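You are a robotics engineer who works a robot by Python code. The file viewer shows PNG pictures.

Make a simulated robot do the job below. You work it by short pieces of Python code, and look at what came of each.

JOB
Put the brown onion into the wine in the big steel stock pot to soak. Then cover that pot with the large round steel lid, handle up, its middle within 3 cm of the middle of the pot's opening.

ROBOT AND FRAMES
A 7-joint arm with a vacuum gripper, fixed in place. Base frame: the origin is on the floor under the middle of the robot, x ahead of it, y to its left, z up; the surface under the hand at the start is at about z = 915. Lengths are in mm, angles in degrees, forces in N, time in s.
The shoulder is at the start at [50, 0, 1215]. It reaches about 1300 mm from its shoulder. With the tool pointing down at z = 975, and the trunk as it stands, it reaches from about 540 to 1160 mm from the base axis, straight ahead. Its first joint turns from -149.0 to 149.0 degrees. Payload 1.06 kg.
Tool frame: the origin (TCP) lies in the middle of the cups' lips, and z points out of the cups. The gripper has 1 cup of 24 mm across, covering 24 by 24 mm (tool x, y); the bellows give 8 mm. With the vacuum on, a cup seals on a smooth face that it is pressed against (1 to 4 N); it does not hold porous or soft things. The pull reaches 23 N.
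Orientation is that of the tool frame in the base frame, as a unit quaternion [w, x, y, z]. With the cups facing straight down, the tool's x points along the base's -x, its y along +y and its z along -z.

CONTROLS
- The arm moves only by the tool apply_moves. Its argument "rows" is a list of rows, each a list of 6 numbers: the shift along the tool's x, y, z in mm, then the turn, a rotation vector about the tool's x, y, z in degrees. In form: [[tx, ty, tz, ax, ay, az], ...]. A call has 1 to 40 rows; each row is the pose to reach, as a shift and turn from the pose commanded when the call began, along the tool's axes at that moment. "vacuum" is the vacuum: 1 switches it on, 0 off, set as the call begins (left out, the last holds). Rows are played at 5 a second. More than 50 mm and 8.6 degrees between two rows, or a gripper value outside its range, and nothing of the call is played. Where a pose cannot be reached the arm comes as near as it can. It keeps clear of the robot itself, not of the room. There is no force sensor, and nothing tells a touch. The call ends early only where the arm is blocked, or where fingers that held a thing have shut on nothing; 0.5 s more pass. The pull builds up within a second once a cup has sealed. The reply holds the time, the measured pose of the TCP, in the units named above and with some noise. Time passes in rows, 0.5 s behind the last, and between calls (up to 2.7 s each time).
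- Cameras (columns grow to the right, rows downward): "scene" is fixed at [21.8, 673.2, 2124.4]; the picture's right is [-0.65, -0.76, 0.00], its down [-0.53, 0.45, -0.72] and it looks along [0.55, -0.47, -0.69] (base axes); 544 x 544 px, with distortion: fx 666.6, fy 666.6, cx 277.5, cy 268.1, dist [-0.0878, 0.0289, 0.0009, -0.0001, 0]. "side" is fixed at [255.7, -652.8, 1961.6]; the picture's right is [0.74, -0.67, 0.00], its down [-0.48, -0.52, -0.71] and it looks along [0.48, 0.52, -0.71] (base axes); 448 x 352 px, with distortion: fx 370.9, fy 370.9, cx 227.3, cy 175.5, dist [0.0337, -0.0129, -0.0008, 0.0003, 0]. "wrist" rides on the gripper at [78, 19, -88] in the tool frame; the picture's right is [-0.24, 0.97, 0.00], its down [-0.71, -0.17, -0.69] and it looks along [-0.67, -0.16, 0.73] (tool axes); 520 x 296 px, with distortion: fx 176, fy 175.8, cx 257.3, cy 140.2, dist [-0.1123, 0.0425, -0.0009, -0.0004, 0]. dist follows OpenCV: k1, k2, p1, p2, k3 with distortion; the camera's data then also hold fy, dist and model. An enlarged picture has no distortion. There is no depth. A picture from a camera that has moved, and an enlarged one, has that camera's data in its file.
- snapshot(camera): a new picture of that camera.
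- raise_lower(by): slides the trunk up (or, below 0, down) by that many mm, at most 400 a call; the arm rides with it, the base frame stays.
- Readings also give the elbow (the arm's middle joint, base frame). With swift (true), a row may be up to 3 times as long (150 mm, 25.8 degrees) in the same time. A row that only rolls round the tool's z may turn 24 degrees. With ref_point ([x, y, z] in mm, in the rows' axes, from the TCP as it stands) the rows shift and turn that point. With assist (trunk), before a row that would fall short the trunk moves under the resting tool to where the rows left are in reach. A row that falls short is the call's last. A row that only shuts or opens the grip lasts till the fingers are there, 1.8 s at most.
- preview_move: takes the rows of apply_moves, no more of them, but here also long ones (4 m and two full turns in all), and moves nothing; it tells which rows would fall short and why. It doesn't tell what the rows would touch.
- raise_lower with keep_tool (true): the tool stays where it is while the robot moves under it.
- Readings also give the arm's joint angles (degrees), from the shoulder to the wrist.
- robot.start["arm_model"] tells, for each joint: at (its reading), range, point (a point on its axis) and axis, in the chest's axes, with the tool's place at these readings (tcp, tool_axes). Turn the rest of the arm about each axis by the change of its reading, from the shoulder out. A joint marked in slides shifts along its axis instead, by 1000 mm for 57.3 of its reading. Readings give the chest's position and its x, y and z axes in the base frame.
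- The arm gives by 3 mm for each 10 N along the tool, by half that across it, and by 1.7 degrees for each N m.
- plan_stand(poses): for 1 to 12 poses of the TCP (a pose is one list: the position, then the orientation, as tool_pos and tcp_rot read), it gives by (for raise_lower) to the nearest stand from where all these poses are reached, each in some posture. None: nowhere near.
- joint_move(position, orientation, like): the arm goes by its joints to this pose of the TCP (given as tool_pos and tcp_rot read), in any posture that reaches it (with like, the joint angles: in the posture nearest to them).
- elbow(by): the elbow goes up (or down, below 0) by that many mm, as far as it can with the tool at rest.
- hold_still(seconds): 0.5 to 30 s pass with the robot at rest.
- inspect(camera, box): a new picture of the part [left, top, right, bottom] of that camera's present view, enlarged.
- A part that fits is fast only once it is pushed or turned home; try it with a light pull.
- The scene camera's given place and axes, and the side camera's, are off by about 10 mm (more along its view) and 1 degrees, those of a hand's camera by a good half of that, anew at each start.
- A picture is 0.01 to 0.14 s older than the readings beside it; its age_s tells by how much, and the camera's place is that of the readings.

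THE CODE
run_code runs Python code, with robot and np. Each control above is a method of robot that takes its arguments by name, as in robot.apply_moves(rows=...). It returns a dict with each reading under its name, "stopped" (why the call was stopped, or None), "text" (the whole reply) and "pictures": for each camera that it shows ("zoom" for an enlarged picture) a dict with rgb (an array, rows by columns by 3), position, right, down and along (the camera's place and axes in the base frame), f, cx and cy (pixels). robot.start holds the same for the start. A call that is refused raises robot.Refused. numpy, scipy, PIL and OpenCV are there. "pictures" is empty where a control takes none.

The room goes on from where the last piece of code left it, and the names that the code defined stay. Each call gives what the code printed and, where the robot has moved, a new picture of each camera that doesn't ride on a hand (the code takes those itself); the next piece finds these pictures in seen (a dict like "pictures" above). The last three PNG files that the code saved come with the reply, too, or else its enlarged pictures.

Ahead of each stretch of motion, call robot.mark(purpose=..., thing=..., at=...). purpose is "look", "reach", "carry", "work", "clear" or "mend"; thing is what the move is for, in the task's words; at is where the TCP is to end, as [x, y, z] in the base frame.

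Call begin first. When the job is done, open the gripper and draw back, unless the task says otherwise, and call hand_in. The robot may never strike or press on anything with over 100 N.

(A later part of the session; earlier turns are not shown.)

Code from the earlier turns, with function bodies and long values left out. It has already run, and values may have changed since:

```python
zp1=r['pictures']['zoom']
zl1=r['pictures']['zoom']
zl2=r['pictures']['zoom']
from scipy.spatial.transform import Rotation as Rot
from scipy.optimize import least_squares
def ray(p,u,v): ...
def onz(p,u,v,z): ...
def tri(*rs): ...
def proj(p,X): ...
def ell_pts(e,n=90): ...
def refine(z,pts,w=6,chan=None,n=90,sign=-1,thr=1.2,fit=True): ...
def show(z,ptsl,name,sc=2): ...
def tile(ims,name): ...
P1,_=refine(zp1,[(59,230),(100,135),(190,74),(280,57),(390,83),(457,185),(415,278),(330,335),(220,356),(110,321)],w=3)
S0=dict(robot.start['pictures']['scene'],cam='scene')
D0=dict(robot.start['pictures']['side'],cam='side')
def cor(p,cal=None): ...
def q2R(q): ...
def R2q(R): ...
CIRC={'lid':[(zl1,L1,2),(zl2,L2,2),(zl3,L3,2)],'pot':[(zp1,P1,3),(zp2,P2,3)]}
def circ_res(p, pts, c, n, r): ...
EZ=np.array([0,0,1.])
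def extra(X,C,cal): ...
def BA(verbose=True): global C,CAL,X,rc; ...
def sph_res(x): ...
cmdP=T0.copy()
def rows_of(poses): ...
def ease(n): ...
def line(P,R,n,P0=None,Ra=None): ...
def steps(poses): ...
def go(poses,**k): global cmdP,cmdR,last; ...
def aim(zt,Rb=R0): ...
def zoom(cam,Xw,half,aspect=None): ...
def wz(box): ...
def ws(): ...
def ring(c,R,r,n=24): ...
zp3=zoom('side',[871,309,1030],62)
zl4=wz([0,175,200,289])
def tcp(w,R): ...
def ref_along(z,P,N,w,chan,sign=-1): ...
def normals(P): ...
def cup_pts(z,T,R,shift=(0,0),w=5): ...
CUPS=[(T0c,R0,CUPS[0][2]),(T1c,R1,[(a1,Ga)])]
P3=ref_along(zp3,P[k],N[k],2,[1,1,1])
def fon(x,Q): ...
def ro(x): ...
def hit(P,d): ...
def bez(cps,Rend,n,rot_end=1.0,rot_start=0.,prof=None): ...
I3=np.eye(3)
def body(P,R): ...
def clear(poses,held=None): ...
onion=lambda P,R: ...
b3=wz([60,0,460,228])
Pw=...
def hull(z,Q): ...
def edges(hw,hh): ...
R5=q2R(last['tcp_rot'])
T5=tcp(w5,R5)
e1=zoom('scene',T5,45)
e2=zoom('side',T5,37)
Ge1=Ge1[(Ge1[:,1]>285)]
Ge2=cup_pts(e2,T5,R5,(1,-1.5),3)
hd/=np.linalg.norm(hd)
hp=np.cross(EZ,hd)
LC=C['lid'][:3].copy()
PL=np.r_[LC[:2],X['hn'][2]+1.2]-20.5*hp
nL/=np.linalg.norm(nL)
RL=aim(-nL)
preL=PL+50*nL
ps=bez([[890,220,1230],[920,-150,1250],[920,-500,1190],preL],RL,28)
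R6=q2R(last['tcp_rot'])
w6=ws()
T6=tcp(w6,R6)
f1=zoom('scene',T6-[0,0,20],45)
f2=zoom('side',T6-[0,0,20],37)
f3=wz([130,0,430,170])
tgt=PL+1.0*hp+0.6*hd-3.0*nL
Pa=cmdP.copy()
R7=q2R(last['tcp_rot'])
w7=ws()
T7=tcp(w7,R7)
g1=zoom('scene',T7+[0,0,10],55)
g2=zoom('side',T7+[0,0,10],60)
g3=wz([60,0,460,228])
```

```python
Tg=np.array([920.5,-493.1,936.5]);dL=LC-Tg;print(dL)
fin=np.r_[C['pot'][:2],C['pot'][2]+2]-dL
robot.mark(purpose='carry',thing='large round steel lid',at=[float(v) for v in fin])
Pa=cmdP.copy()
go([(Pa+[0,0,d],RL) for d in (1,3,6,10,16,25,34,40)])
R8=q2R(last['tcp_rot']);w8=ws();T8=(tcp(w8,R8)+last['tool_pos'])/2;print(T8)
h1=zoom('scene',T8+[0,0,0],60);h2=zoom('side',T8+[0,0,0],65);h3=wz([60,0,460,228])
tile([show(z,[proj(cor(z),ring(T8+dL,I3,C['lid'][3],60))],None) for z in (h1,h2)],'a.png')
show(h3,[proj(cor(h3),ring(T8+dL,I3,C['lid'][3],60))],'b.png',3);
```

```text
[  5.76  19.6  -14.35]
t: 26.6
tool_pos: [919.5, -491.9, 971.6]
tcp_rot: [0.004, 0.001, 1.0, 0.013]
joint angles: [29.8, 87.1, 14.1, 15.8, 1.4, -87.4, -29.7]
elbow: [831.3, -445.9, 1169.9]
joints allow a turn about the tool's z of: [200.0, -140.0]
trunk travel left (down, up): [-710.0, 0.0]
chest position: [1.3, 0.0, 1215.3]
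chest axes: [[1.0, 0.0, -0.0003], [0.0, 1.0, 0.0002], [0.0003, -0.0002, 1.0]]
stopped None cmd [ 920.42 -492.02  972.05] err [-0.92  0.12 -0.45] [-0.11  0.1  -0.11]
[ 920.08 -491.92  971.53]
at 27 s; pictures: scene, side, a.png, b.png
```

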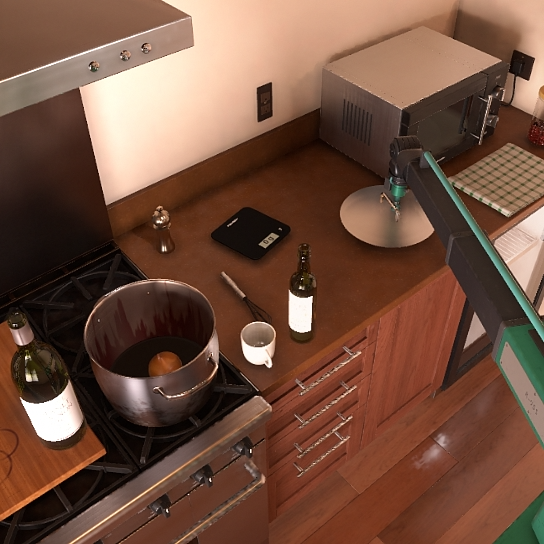

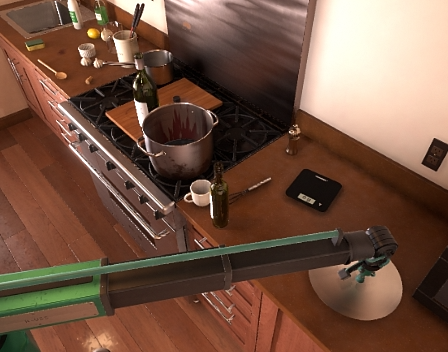

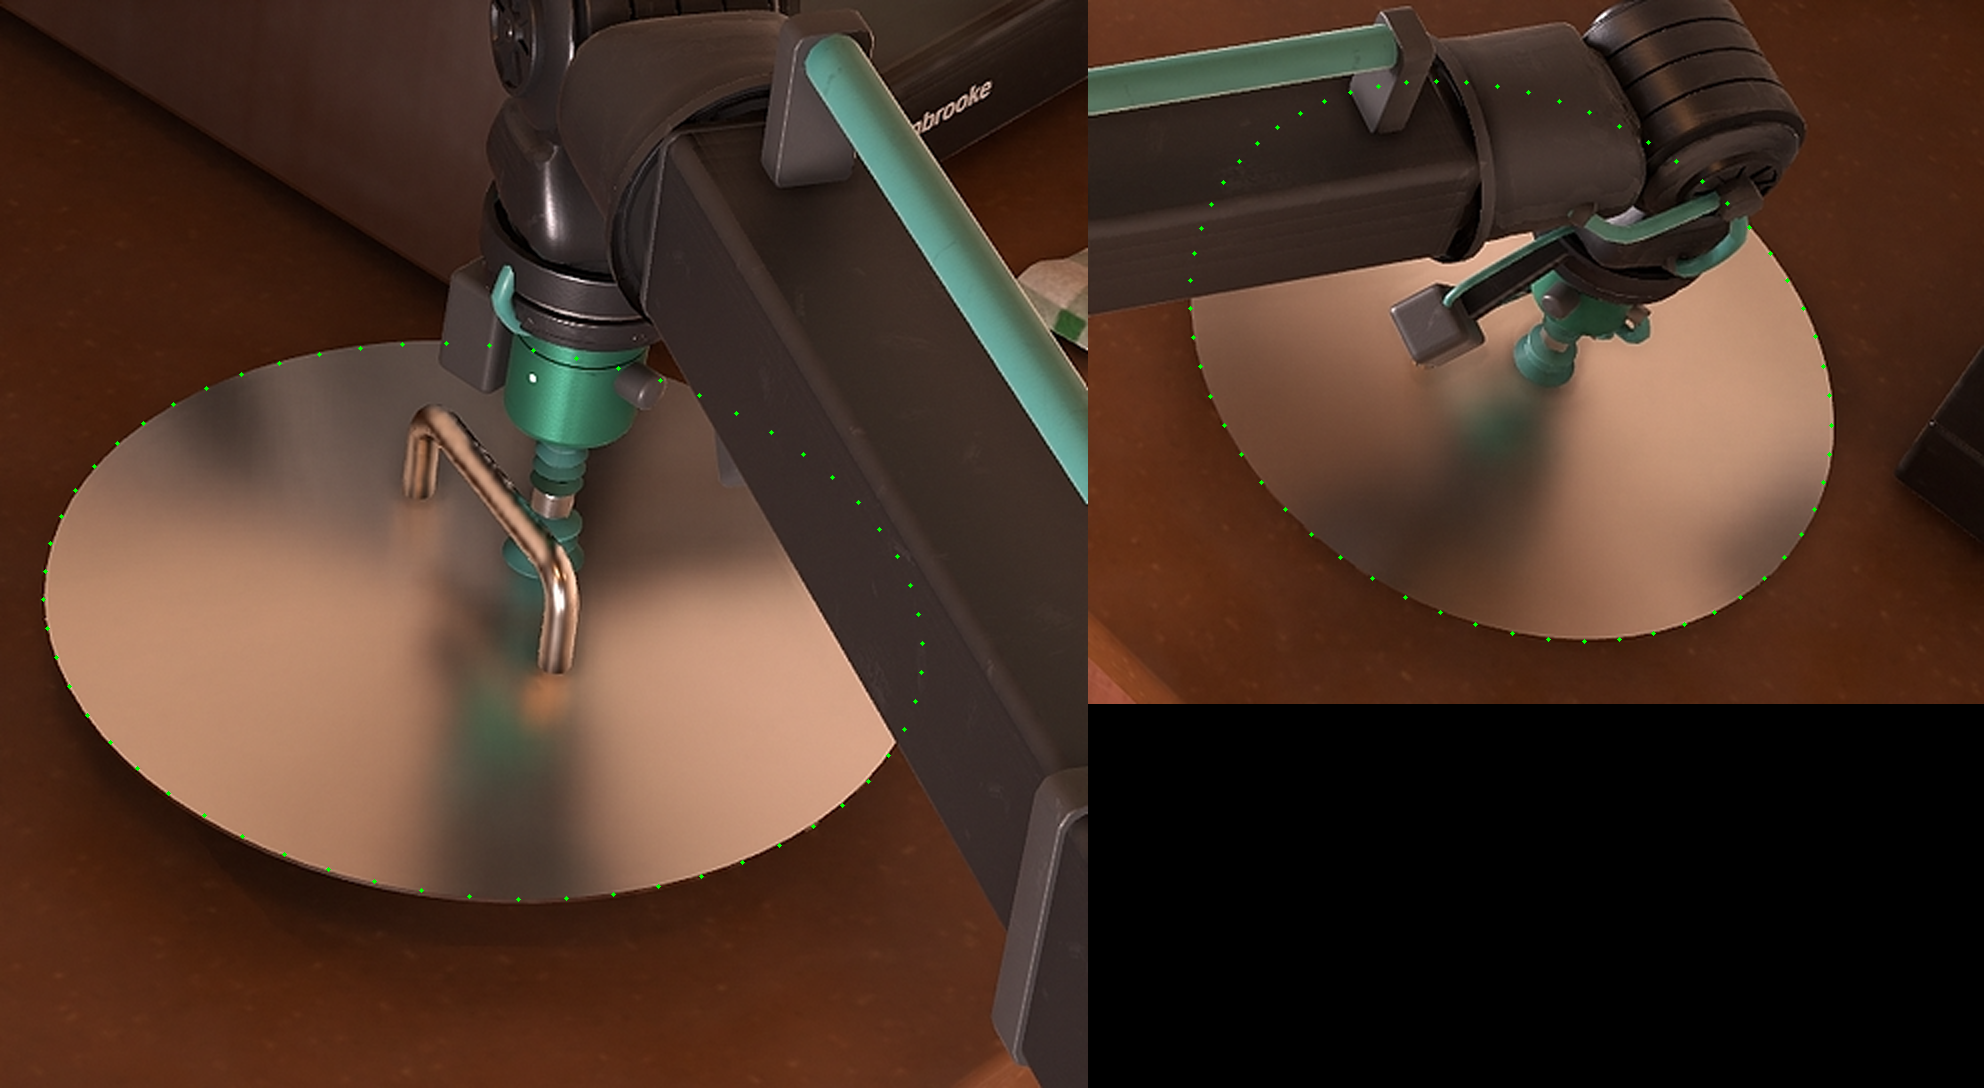

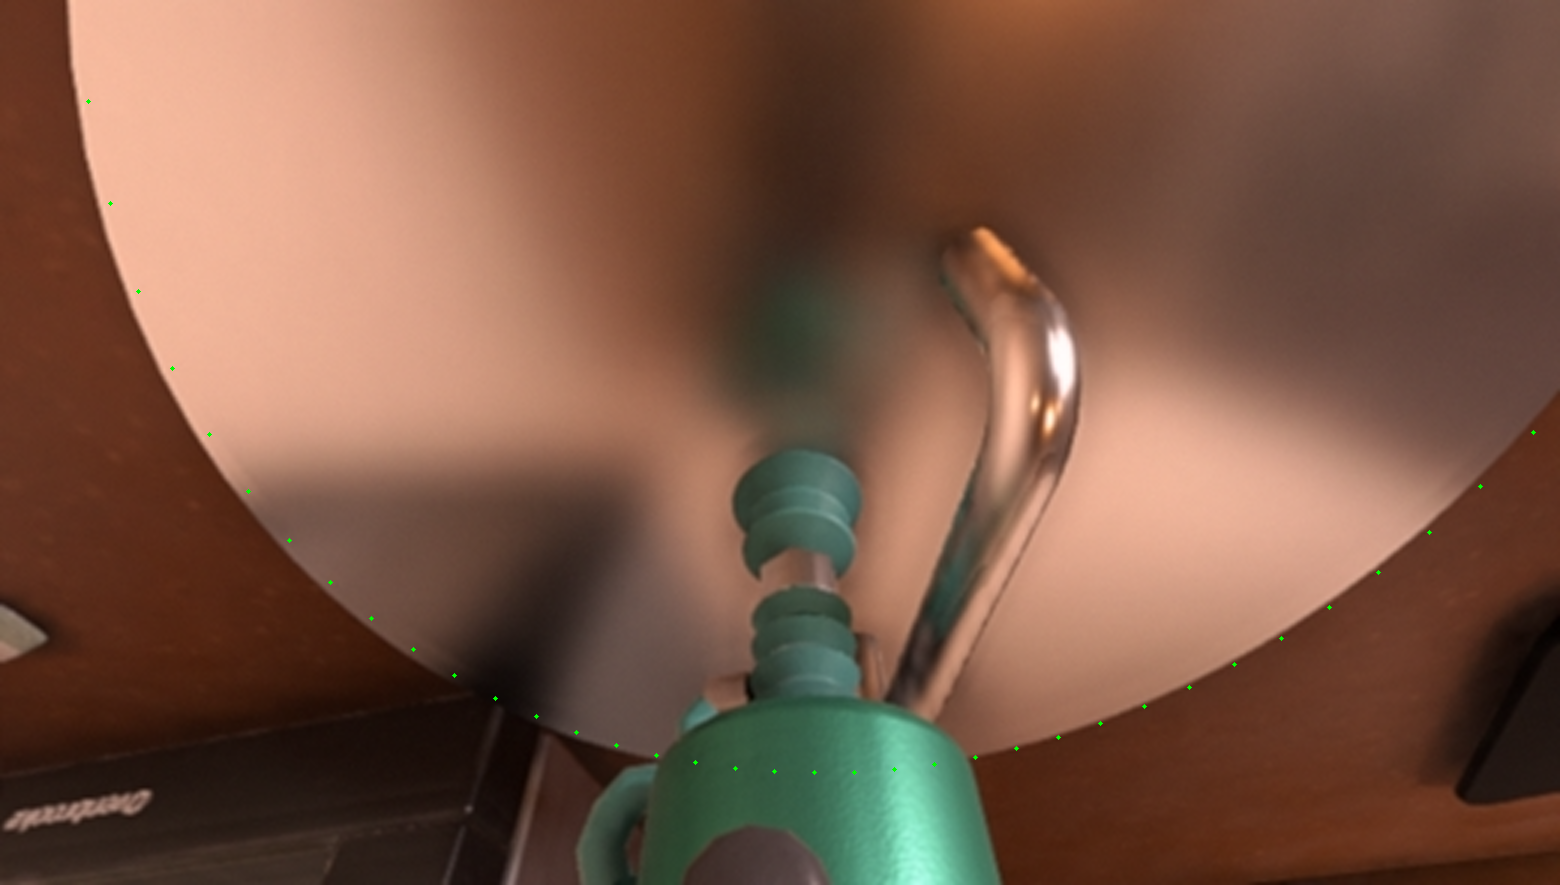

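```python
RLID=C['lid'][3]
def lid_fit(views,c0,rv0=(0,0),w=5,save=None):
    x=np.r_[c0,rv0]
    for ww in (w,3):
        obs=[]
        for z,mask in views:
            Rm=Rot.from_rotvec(np.radians([x[3],x[4],0])).as_matrix()
            P=proj(cor(z),ring(x[:3],Rm,RLID,120));N=normals(P);k=mask(P)
            obs.append((z,ref_along(z,P[k],N[k],ww,[0.3,1,1],sign=0)))
        f=lambda x:np.concatenate([circ_res(cor(z),P,x[:3],Rot.from_rotvec(np.radians([x[3],x[4],0])).apply(EZ),RLID) for z,P in obs])
        s=least_squares(f,x,loss='cauchy',f_scale=.5);x=s.x
    print('lid',x,'med res',np.median(np.abs(s.fun)))
    if save: tile([show(z,[P],None) for z,P in obs],save)
    return x
xa=lid_fit([(g1,lambda P:(P[:,0]<215)|(P[:,1]>395)),(g2,lambda P:P[:,1]>165)],LC)
xb=lid_fit([(h1,lambda P:(P[:,0]<215)|(P[:,1]>380)),(h2,lambda P:P[:,1]>155)],T8+dL)
def wfit(z,c0):
    return lid_fit([(z,lambda P:(P[:,1]>0)&((P[:,0]<200)|(P[:,0]>335)))],c0,w=7)
ya=wfit(g3,LC);yb=wfit(h3,T8+dL)
lidbody=lambda P,R:[(c,6) for r in(40,85,130) for c in ring(P+dL-[0,0,3],I3,r,40)]
RL2=Rot.from_rotvec(np.radians(0.5)*hd).as_matrix()@RL
above=fin+[0,0,25]
ps=bez([[925,-490,1200],[960,-380,1310],[970,0,1270],[890,230,1320],[fin[0],fin[1],1270],above],RL2,38)
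print(steps(ps).max(0));clear(ps,lidbody);PP=np.array([cmdP]+[p for p,_ in ps]);print(PP,'acc',np.linalg.norm(np.diff(PP,2,axis=0),axis=1).max()/.04)
print(robot.preview_move(rows=rows_of(ps+[(fin,RL2)]))['text'])
```

```text
lid [ 926.16 -473.16  922.33    0.1    -0.07] med res 0.0746645359760128
lid [ 925.95 -472.8   957.47   -0.79    0.27] med res 0.06665693187414852
lid [ 928.13 -474.12  922.62    0.39    0.26] med res 0.007725672869602662
lid [ 927.07 -473.4   957.56   -0.55    0.49] med res 0.01543024022859991
[40.19  0.02]
{('cup', 'pot'): 102, ('hand', 'hood'): 68, ('boom', 'hood'): 81, ('held', 'oil'): 57, ('held', 'wine'): 42, ('held', 'pot'): 18}
[[ 920.42 -492.02  972.05]
 [ 920.47 -492.    974.13]
 [ 920.61 -491.89  980.22]
 [ 920.87 -491.56  990.09]
 [ 921.32 -490.78 1003.51]
 [ 922.01 -489.21 1020.21]
 [ 923.02 -486.35 1039.89]
 [ 924.41 -481.53 1062.13]
 [ 926.25 -473.92 1086.37]
 [ 928.51 -462.56 1111.77]
 [ 931.11 -446.65 1137.22]
 [ 933.86 -425.77 1161.5 ]
 [ 936.49 -400.16 1183.58]
 [ 938.77 -370.49 1202.92]
 [ 940.52 -337.61 1219.42]
 [ 941.63 -302.3  1233.29]
 [ 942.05 -265.21 1244.84]
 [ 941.75 -226.86 1254.38]
 [ 940.72 -187.68 1262.18]
 [ 938.96 -148.03 1268.49]
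 [ 936.48 -108.23 1273.48]
 [ 933.31  -68.57 1277.29]
 [ 929.47  -29.33 1280.  ]
 [ 925.      9.23 1281.67]
 [ 919.93   46.85 1282.29]
 [ 914.32   83.26 1281.81]
 [ 908.23  118.2  1280.11]
 [ 901.72  151.37 1277.01]
 [ 894.92  182.43 1272.17]
 [ 887.95  210.91 1265.14]
 [ 881.09  236.09 1255.27]
 [ 874.8   256.84 1241.99]
 [ 869.78  271.76 1225.59]
 [ 866.52  280.61 1208.11]
 [ 864.79  284.97 1192.01]
 [ 864.02  286.8  1178.72]
 [ 863.75  287.42 1168.87]
 [ 863.69  287.55 1162.78]
 [ 863.68  287.56 1160.7 ]] acc 168.01631275978087
every row is in reach
at 27 s; pictures: scene, side
```

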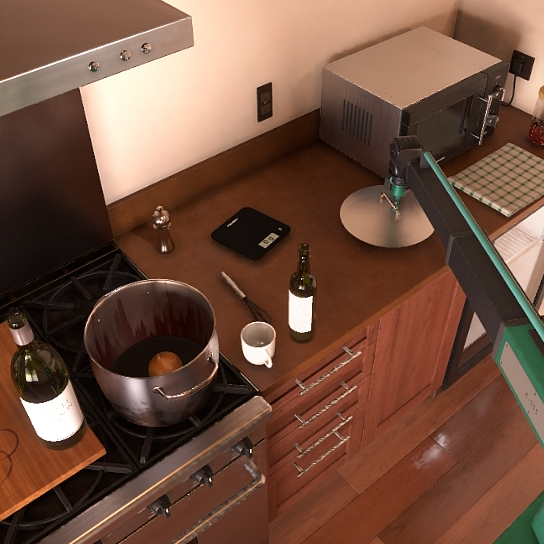

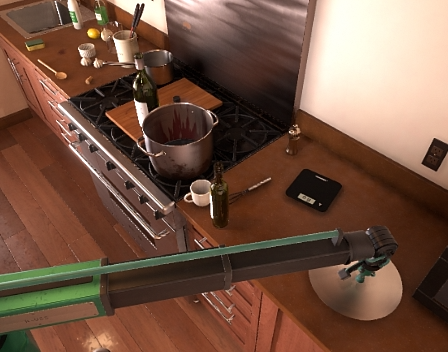

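```python
RL2=Rot.from_rotvec(np.radians(0.85)*hd).as_matrix()@RL
ps=bez([[925,-490,1200],[960,-380,1305],[970,0,1265],[890,230,1310],[fin[0],fin[1],1260],above],RL2,35)
print(steps(ps).max(0));clear(ps,lidbody)
go(ps)
R9=q2R(last['tcp_rot']);w9=ws();T9=(tcp(w9,R9)+last['tool_pos'])/2;print(T9)
i1=zoom('scene',T9+dL-[0,0,20],85);i2=zoom('side',T9+dL-[0,0,10],48);i3=wz([60,0,460,228])
tile([show(z,[proj(cor(z),ring(T9+dL,I3,RLID,60)),proj(cor(z),ring(C['pot'][:3],I3,C['pot'][3],60))],None) for z in (i1,i2)],'a.png')
```

```text
[43.28  0.04]
{('cup', 'pot'): 102, ('hand', 'hood'): 75, ('boom', 'hood'): 87, ('held', 'oil'): 51, ('held', 'wine'): 42, ('held', 'pot'): 18}
t: 34.0
tool_pos: [863.4, 288.3, 1159.7]
tcp_rot: [0.008, 0.002, 1.0, 0.019]
joint angles: [-19.1, 99.2, 10.5, 11.8, 1.8, -97.6, 19.6]
elbow: [765.5, 246.3, 1339.5]
joints allow a turn about the tool's z of: [150.0, -190.0]
trunk travel left (down, up): [-710.0, 0.0]
chest position: [1.3, 0.4, 1215.3]
chest axes: [[1.0, 0.0, -0.0003], [0.0, 1.0, -0.0002], [0.0003, 0.0002, 1.0]]
stopped None cmd [ 863.68  287.56 1160.7 ] err [-0.28  0.74 -1.  ] [-0.23 -0.07 -0.23]
[ 863.32  288.08 1159.65]
at 34 s; pictures: scene, side, a.png
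```

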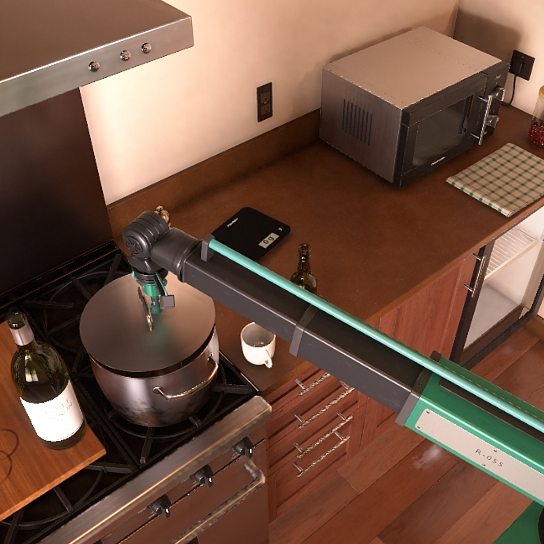

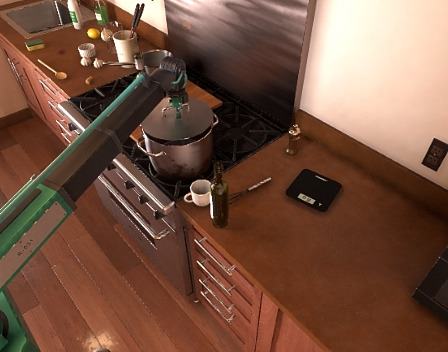

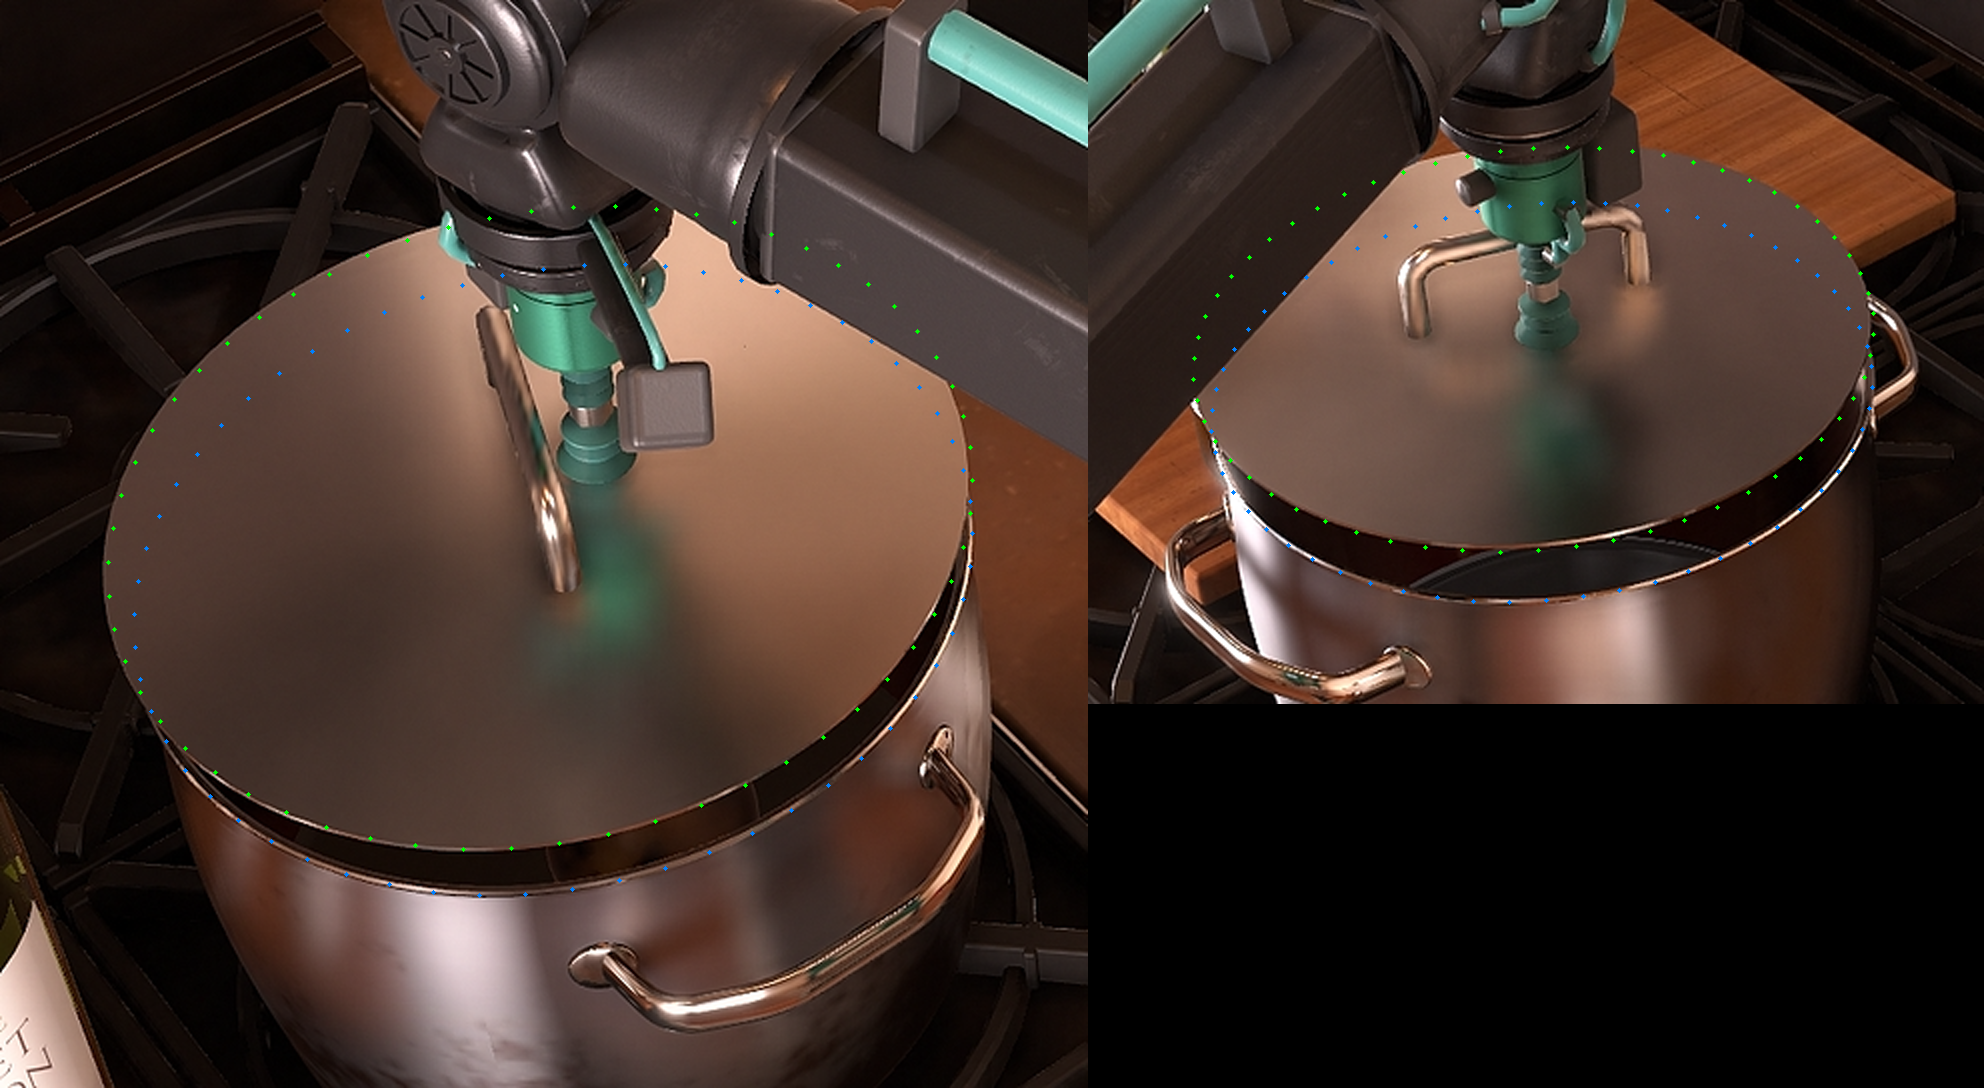

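```python
xc=lid_fit([(i1,lambda P:(P[:,0]<212)|((P[:,1]>195)&(P[:,1]<245))|(P[:,1]>290)),(i2,lambda P:(P[:,1]>232)|(P[:,0]>285))],T9+dL+[1,1.5,0],w=3,save='a.png')
sp=least_squares(lambda x:np.concatenate([circ_res(cor(z),P,x[:3],Rot.from_rotvec(np.radians([x[4],x[5],0])).apply(EZ),x[3]) for z,P in((zp1,P1),(zp3,P3))]),np.r_[C['pot'],0,0],loss='soft_l1');print('pot',sp.x)
print(xc[:3]-sp.x[:3],xc[:3]-C['pot'][:3])
yc=wfit(i3,T9+dL)
spw=least_squares(lambda x:circ_res(cor(b3),Pw,x,EZ,C['pot'][3]),C['pot'][:3]);print('pot from wrist',spw.x)
```

```text
lid [ 869.44  309.34 1146.14   -0.04   -0.42] med res 0.1833754705456001
pot [ 869.37  307.27 1119.47  132.09   -0.01   -0.21]
[ 0.07  2.07 26.67] [ 0.    2.18 26.8 ]
lid [ 868.96  307.79 1145.52   -0.31    0.14] med res 0.19707697578405045
pot from wrist [ 870.77  306.13 1119.2 ]
at 34 s; pictures: a.png
```

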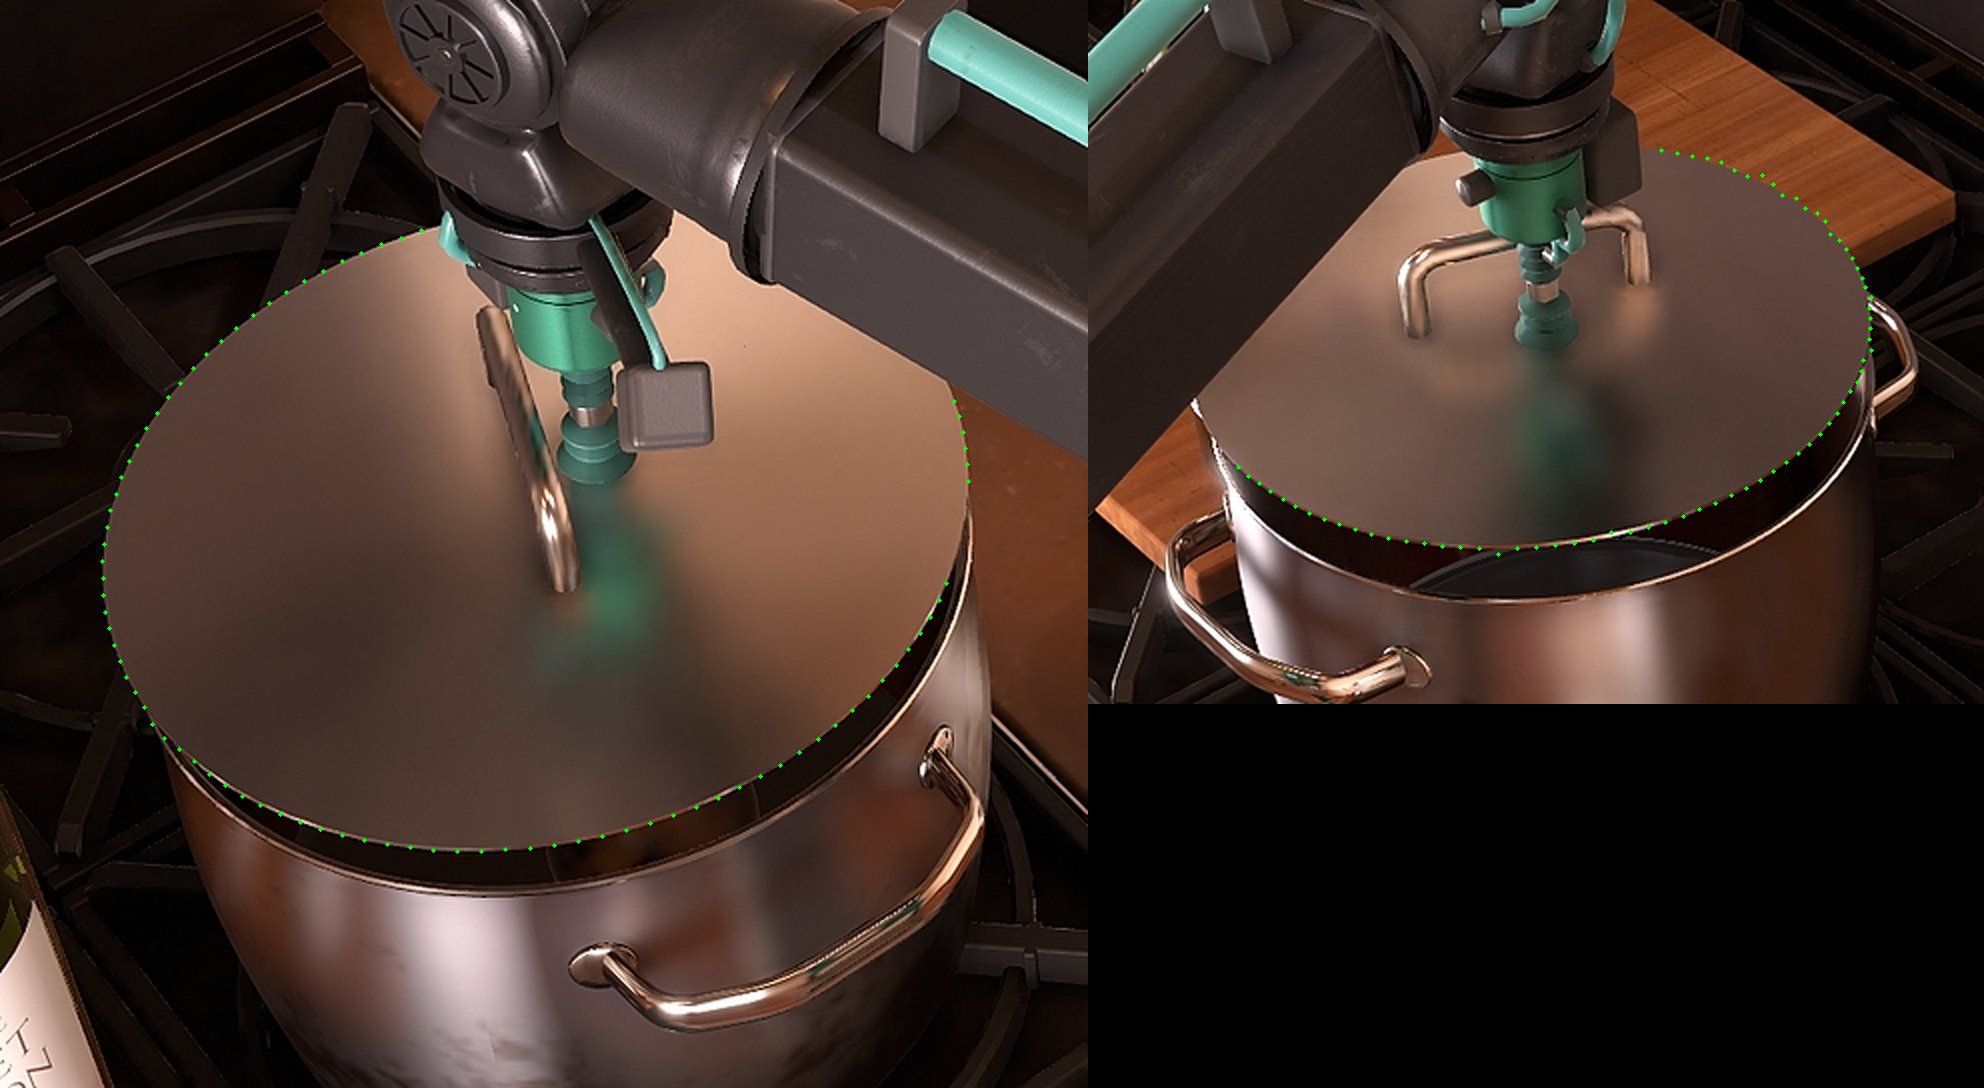

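```python
Pa=cmdP.copy();Pb=Pa+[0,-2.1,-25.5]
robot.mark(purpose='carry',thing='large round steel lid',at=[float(v) for v in Pb])
go([(Pa+(Pb-Pa)*[1,min(1,2*s),s],RL2) for s in (.12,.33,.55,.73,.86,.95,1.)])
Ra=q2R(last['tcp_rot']);wa=ws();Ta=(tcp(wa,Ra)+last['tool_pos'])/2;print(Ta)
j1=zoom('scene',Ta+dL-[0,0,20],85);j2=zoom('side',Ta+dL-[0,0,10],48);j3=wz([60,0,460,228])
xd=lid_fit([(j1,lambda P:(P[:,0]<212)|(P[:,1]>200)),(j2,lambda P:(P[:,1]>232)|(P[:,0]>285))],xc[:3]+Ta-T9,w=3)
print(xd[:3]-sp.x[:3]);wfit(j3,Ta+dL)
tile([show(z,[],None) for z in (j1,j2)],'a.png')
```

```text
t: 35.7
tool_pos: [865.0, 285.7, 1134.9]
tcp_rot: [0.008, 0.002, 1.0, 0.019]
joint angles: [-18.9, 97.5, 10.4, 11.7, 1.8, -96.0, 19.3]
elbow: [770.5, 247.2, 1316.7]
joints allow a turn about the tool's z of: [150.0, -190.0]
trunk travel left (down, up): [-710.0, 0.0]
chest position: [1.3, 0.4, 1215.3]
chest axes: [[1.0, 0.0, -0.0003], [0.0, 1.0, -0.0002], [0.0003, 0.0002, 1.0]]
stopped None cmd [ 863.68  285.46 1135.2 ] err [ 1.32  0.24 -0.3 ] [-0.23 -0.07 -0.23]
[ 864.37  285.63 1135.15]
lid [ 870.57  306.54 1122.25   -0.24   -0.36] med res 0.5690529104548905
[ 1.2  -0.73  2.78]
lid [ 870.42  304.89 1121.28   -0.01    0.26] med res 0.03304639775462439
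at 36 s; pictures: scene, side, a.png
```

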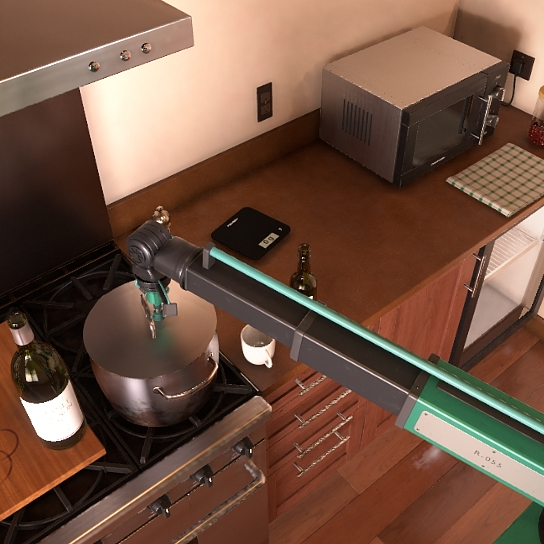

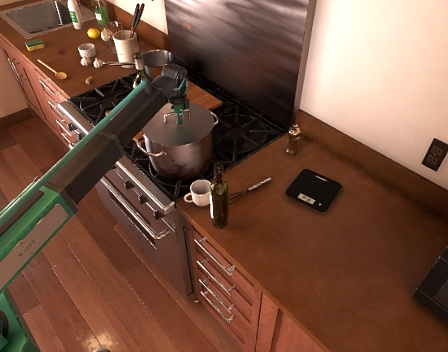

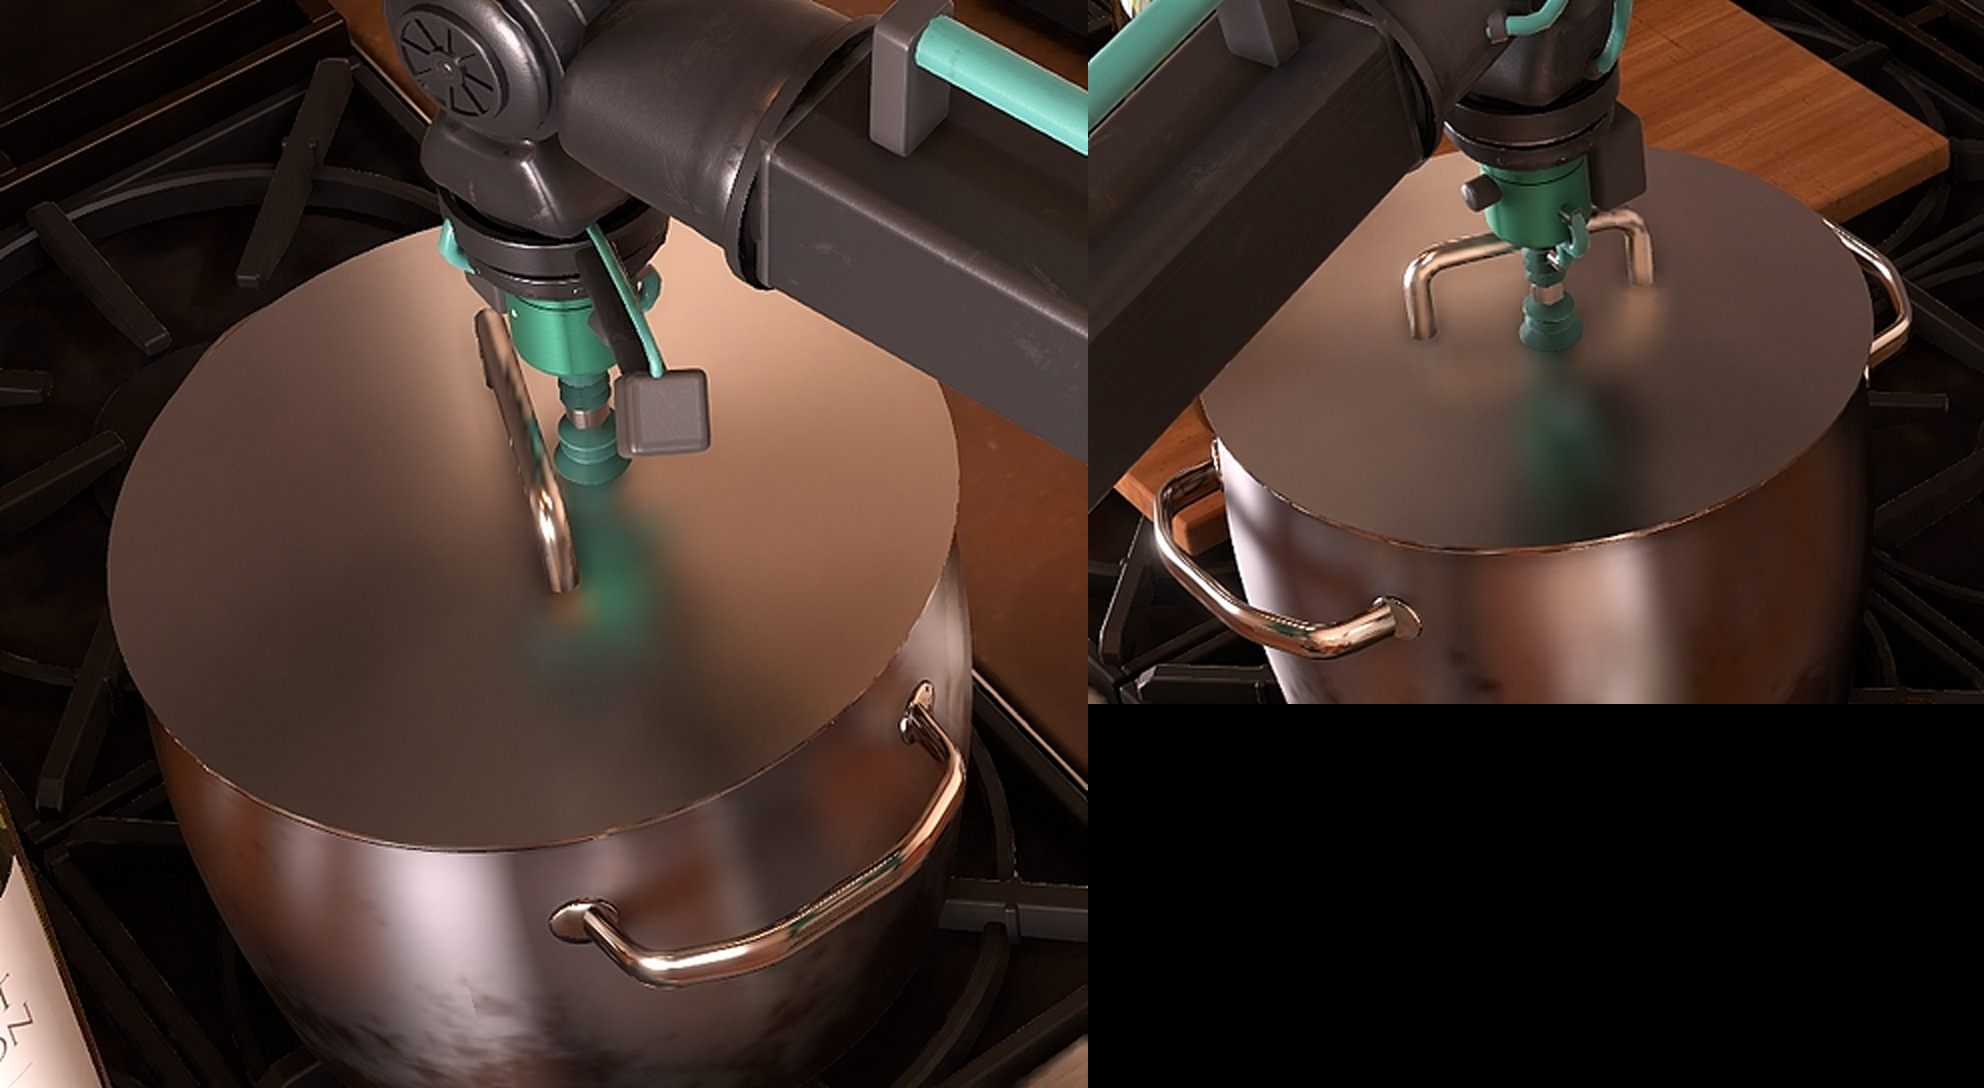

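```python
Pa=cmdP.copy();Pb=Pa+[-10,-50,135]
robot.mark(purpose='clear',thing='large round steel lid',at=[float(v) for v in Pb])
ps=[(Pa-[0,0,.7],RL2)]*3+[(Pa+(Pb-Pa)*s,RL2) for s in (.03,.12,.3,.55,.78,.94,1.)]
clear(ps)
go(ps,vacuum=0)
k1=zoom('scene',C['pot'][:3]-[0,0,20],85);k2=zoom('side',C['pot'][:3]-[0,0,10],48);k3=wz([60,0,460,228])
tile([show(z,[proj(cor(z),ring(sp.x[:3]+[0,0,2],I3,RLID,40))],None) for z in (k1,k2)],'a.png')
show(k3,[proj(cor(k3),ring(spw.x+[0,0,2],I3,RLID,40))],'b.png');
```

```text
{('cup', 'pot'): 92, ('hand', 'pot'): 98, ('hand', 'hood'): 83, ('cam', 'pot'): 94}
t: 39.0
tool_pos: [853.0, 234.9, 1269.3]
tcp_rot: [0.008, 0.002, 1.0, 0.019]
joint angles: [-15.9, 106.5, 10.5, 11.7, 2.0, -105.1, 16.6]
elbow: [759.9, 199.9, 1438.1]
joints allow a turn about the tool's z of: [150.0, -180.0]
trunk travel left (down, up): [-710.0, 0.0]
chest position: [1.2, 0.3, 1215.3]
chest axes: [[1.0, 0.0, -0.0002], [0.0, 1.0, -0.0001], [0.0002, 0.0001, 1.0]]
stopped None cmd [ 853.68  235.46 1270.2 ] err [-0.68 -0.56 -0.9 ] [-0.23 -0.07 -0.23]
at 39 s; pictures: scene, side, a.png, b.png
```

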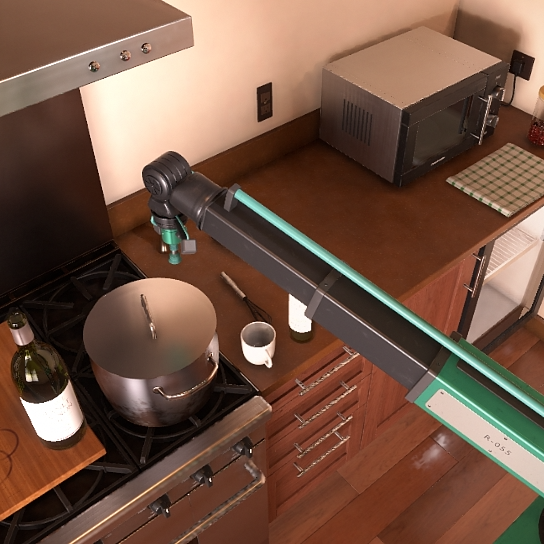

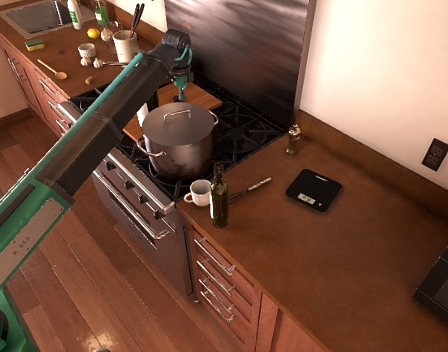

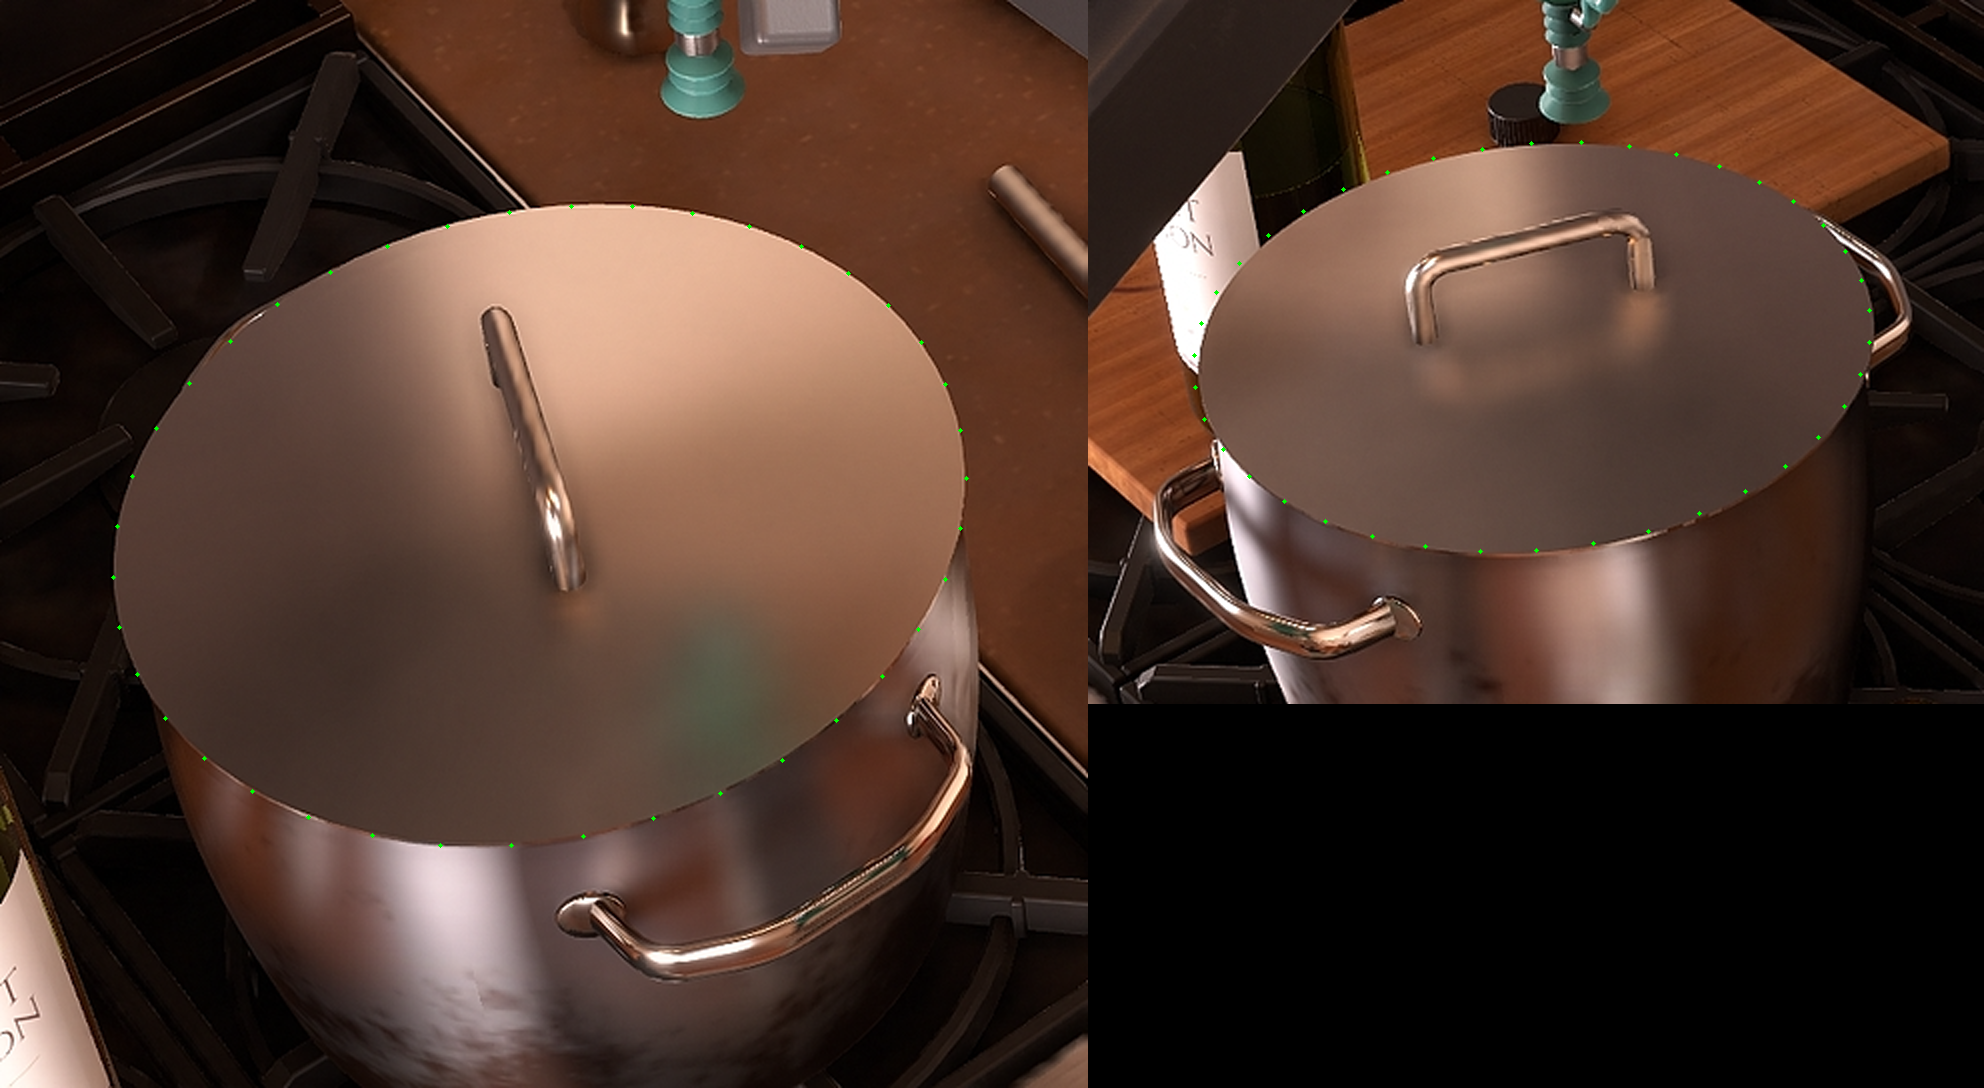

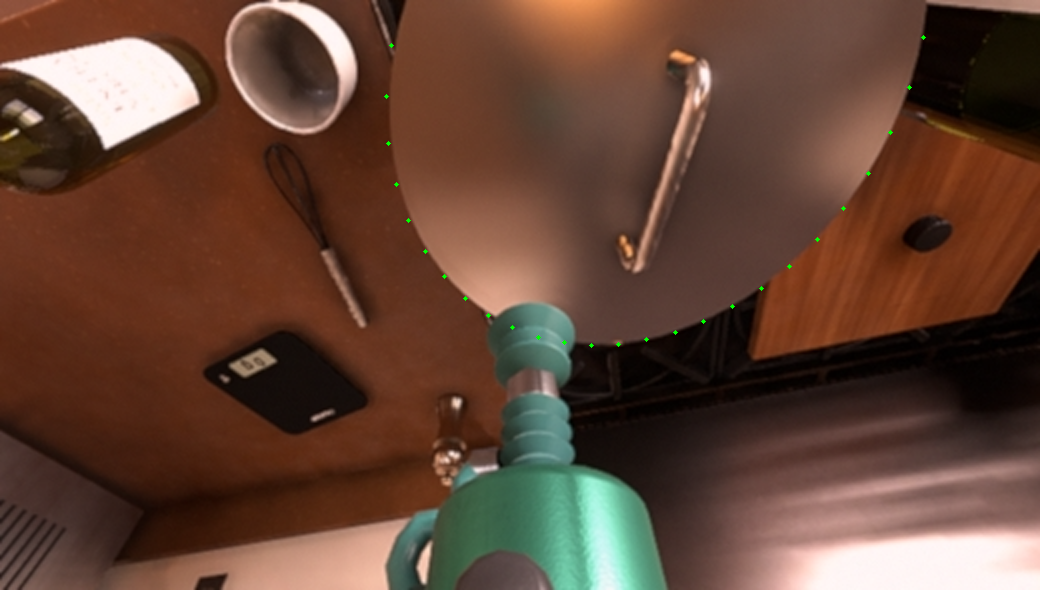

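```python
xe=lid_fit([(k1,lambda P:P[:,0]>0),(k2,lambda P:P[:,0]>0)],sp.x[:3]+[1,-1,1.5],w=3);print(xe[:3]-sp.x[:3])
ims=[]
for c,B in(('scene',S0),('side',D0)):
    n=robot.snapshot(camera=c)['pictures'][c]['rgb']
    ims.append(np.clip(np.abs(n.astype(int)-B['rgb'])*3,0,255).astype(np.uint8))
tile(ims,'a.png')
```

```text
lid [ 871.06  306.73 1120.06    0.08   -0.19] med res 0.2532159184297233
[ 1.69 -0.53  0.6 ]
at 39 s; pictures: a.png
```

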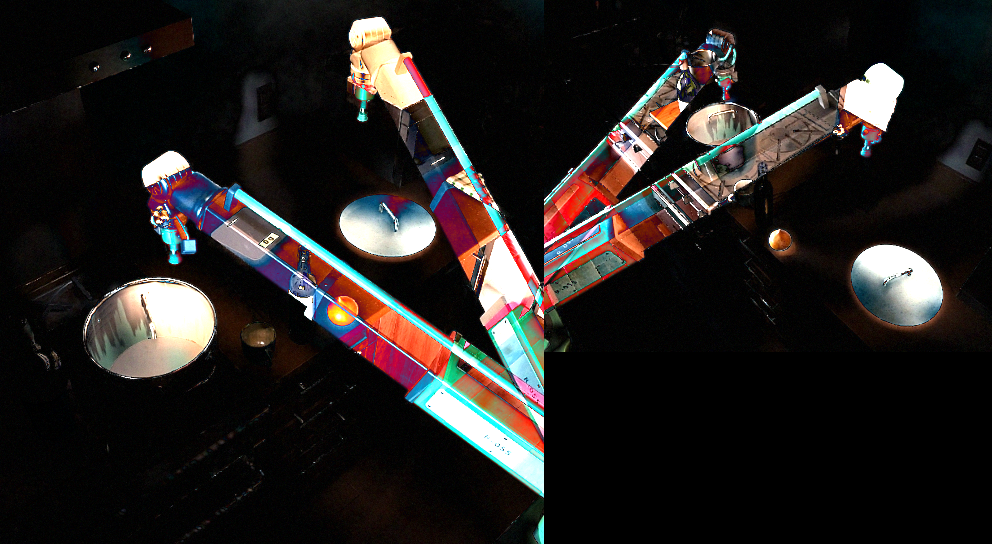

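Request:
hand_in()

```text
Handed in.
```

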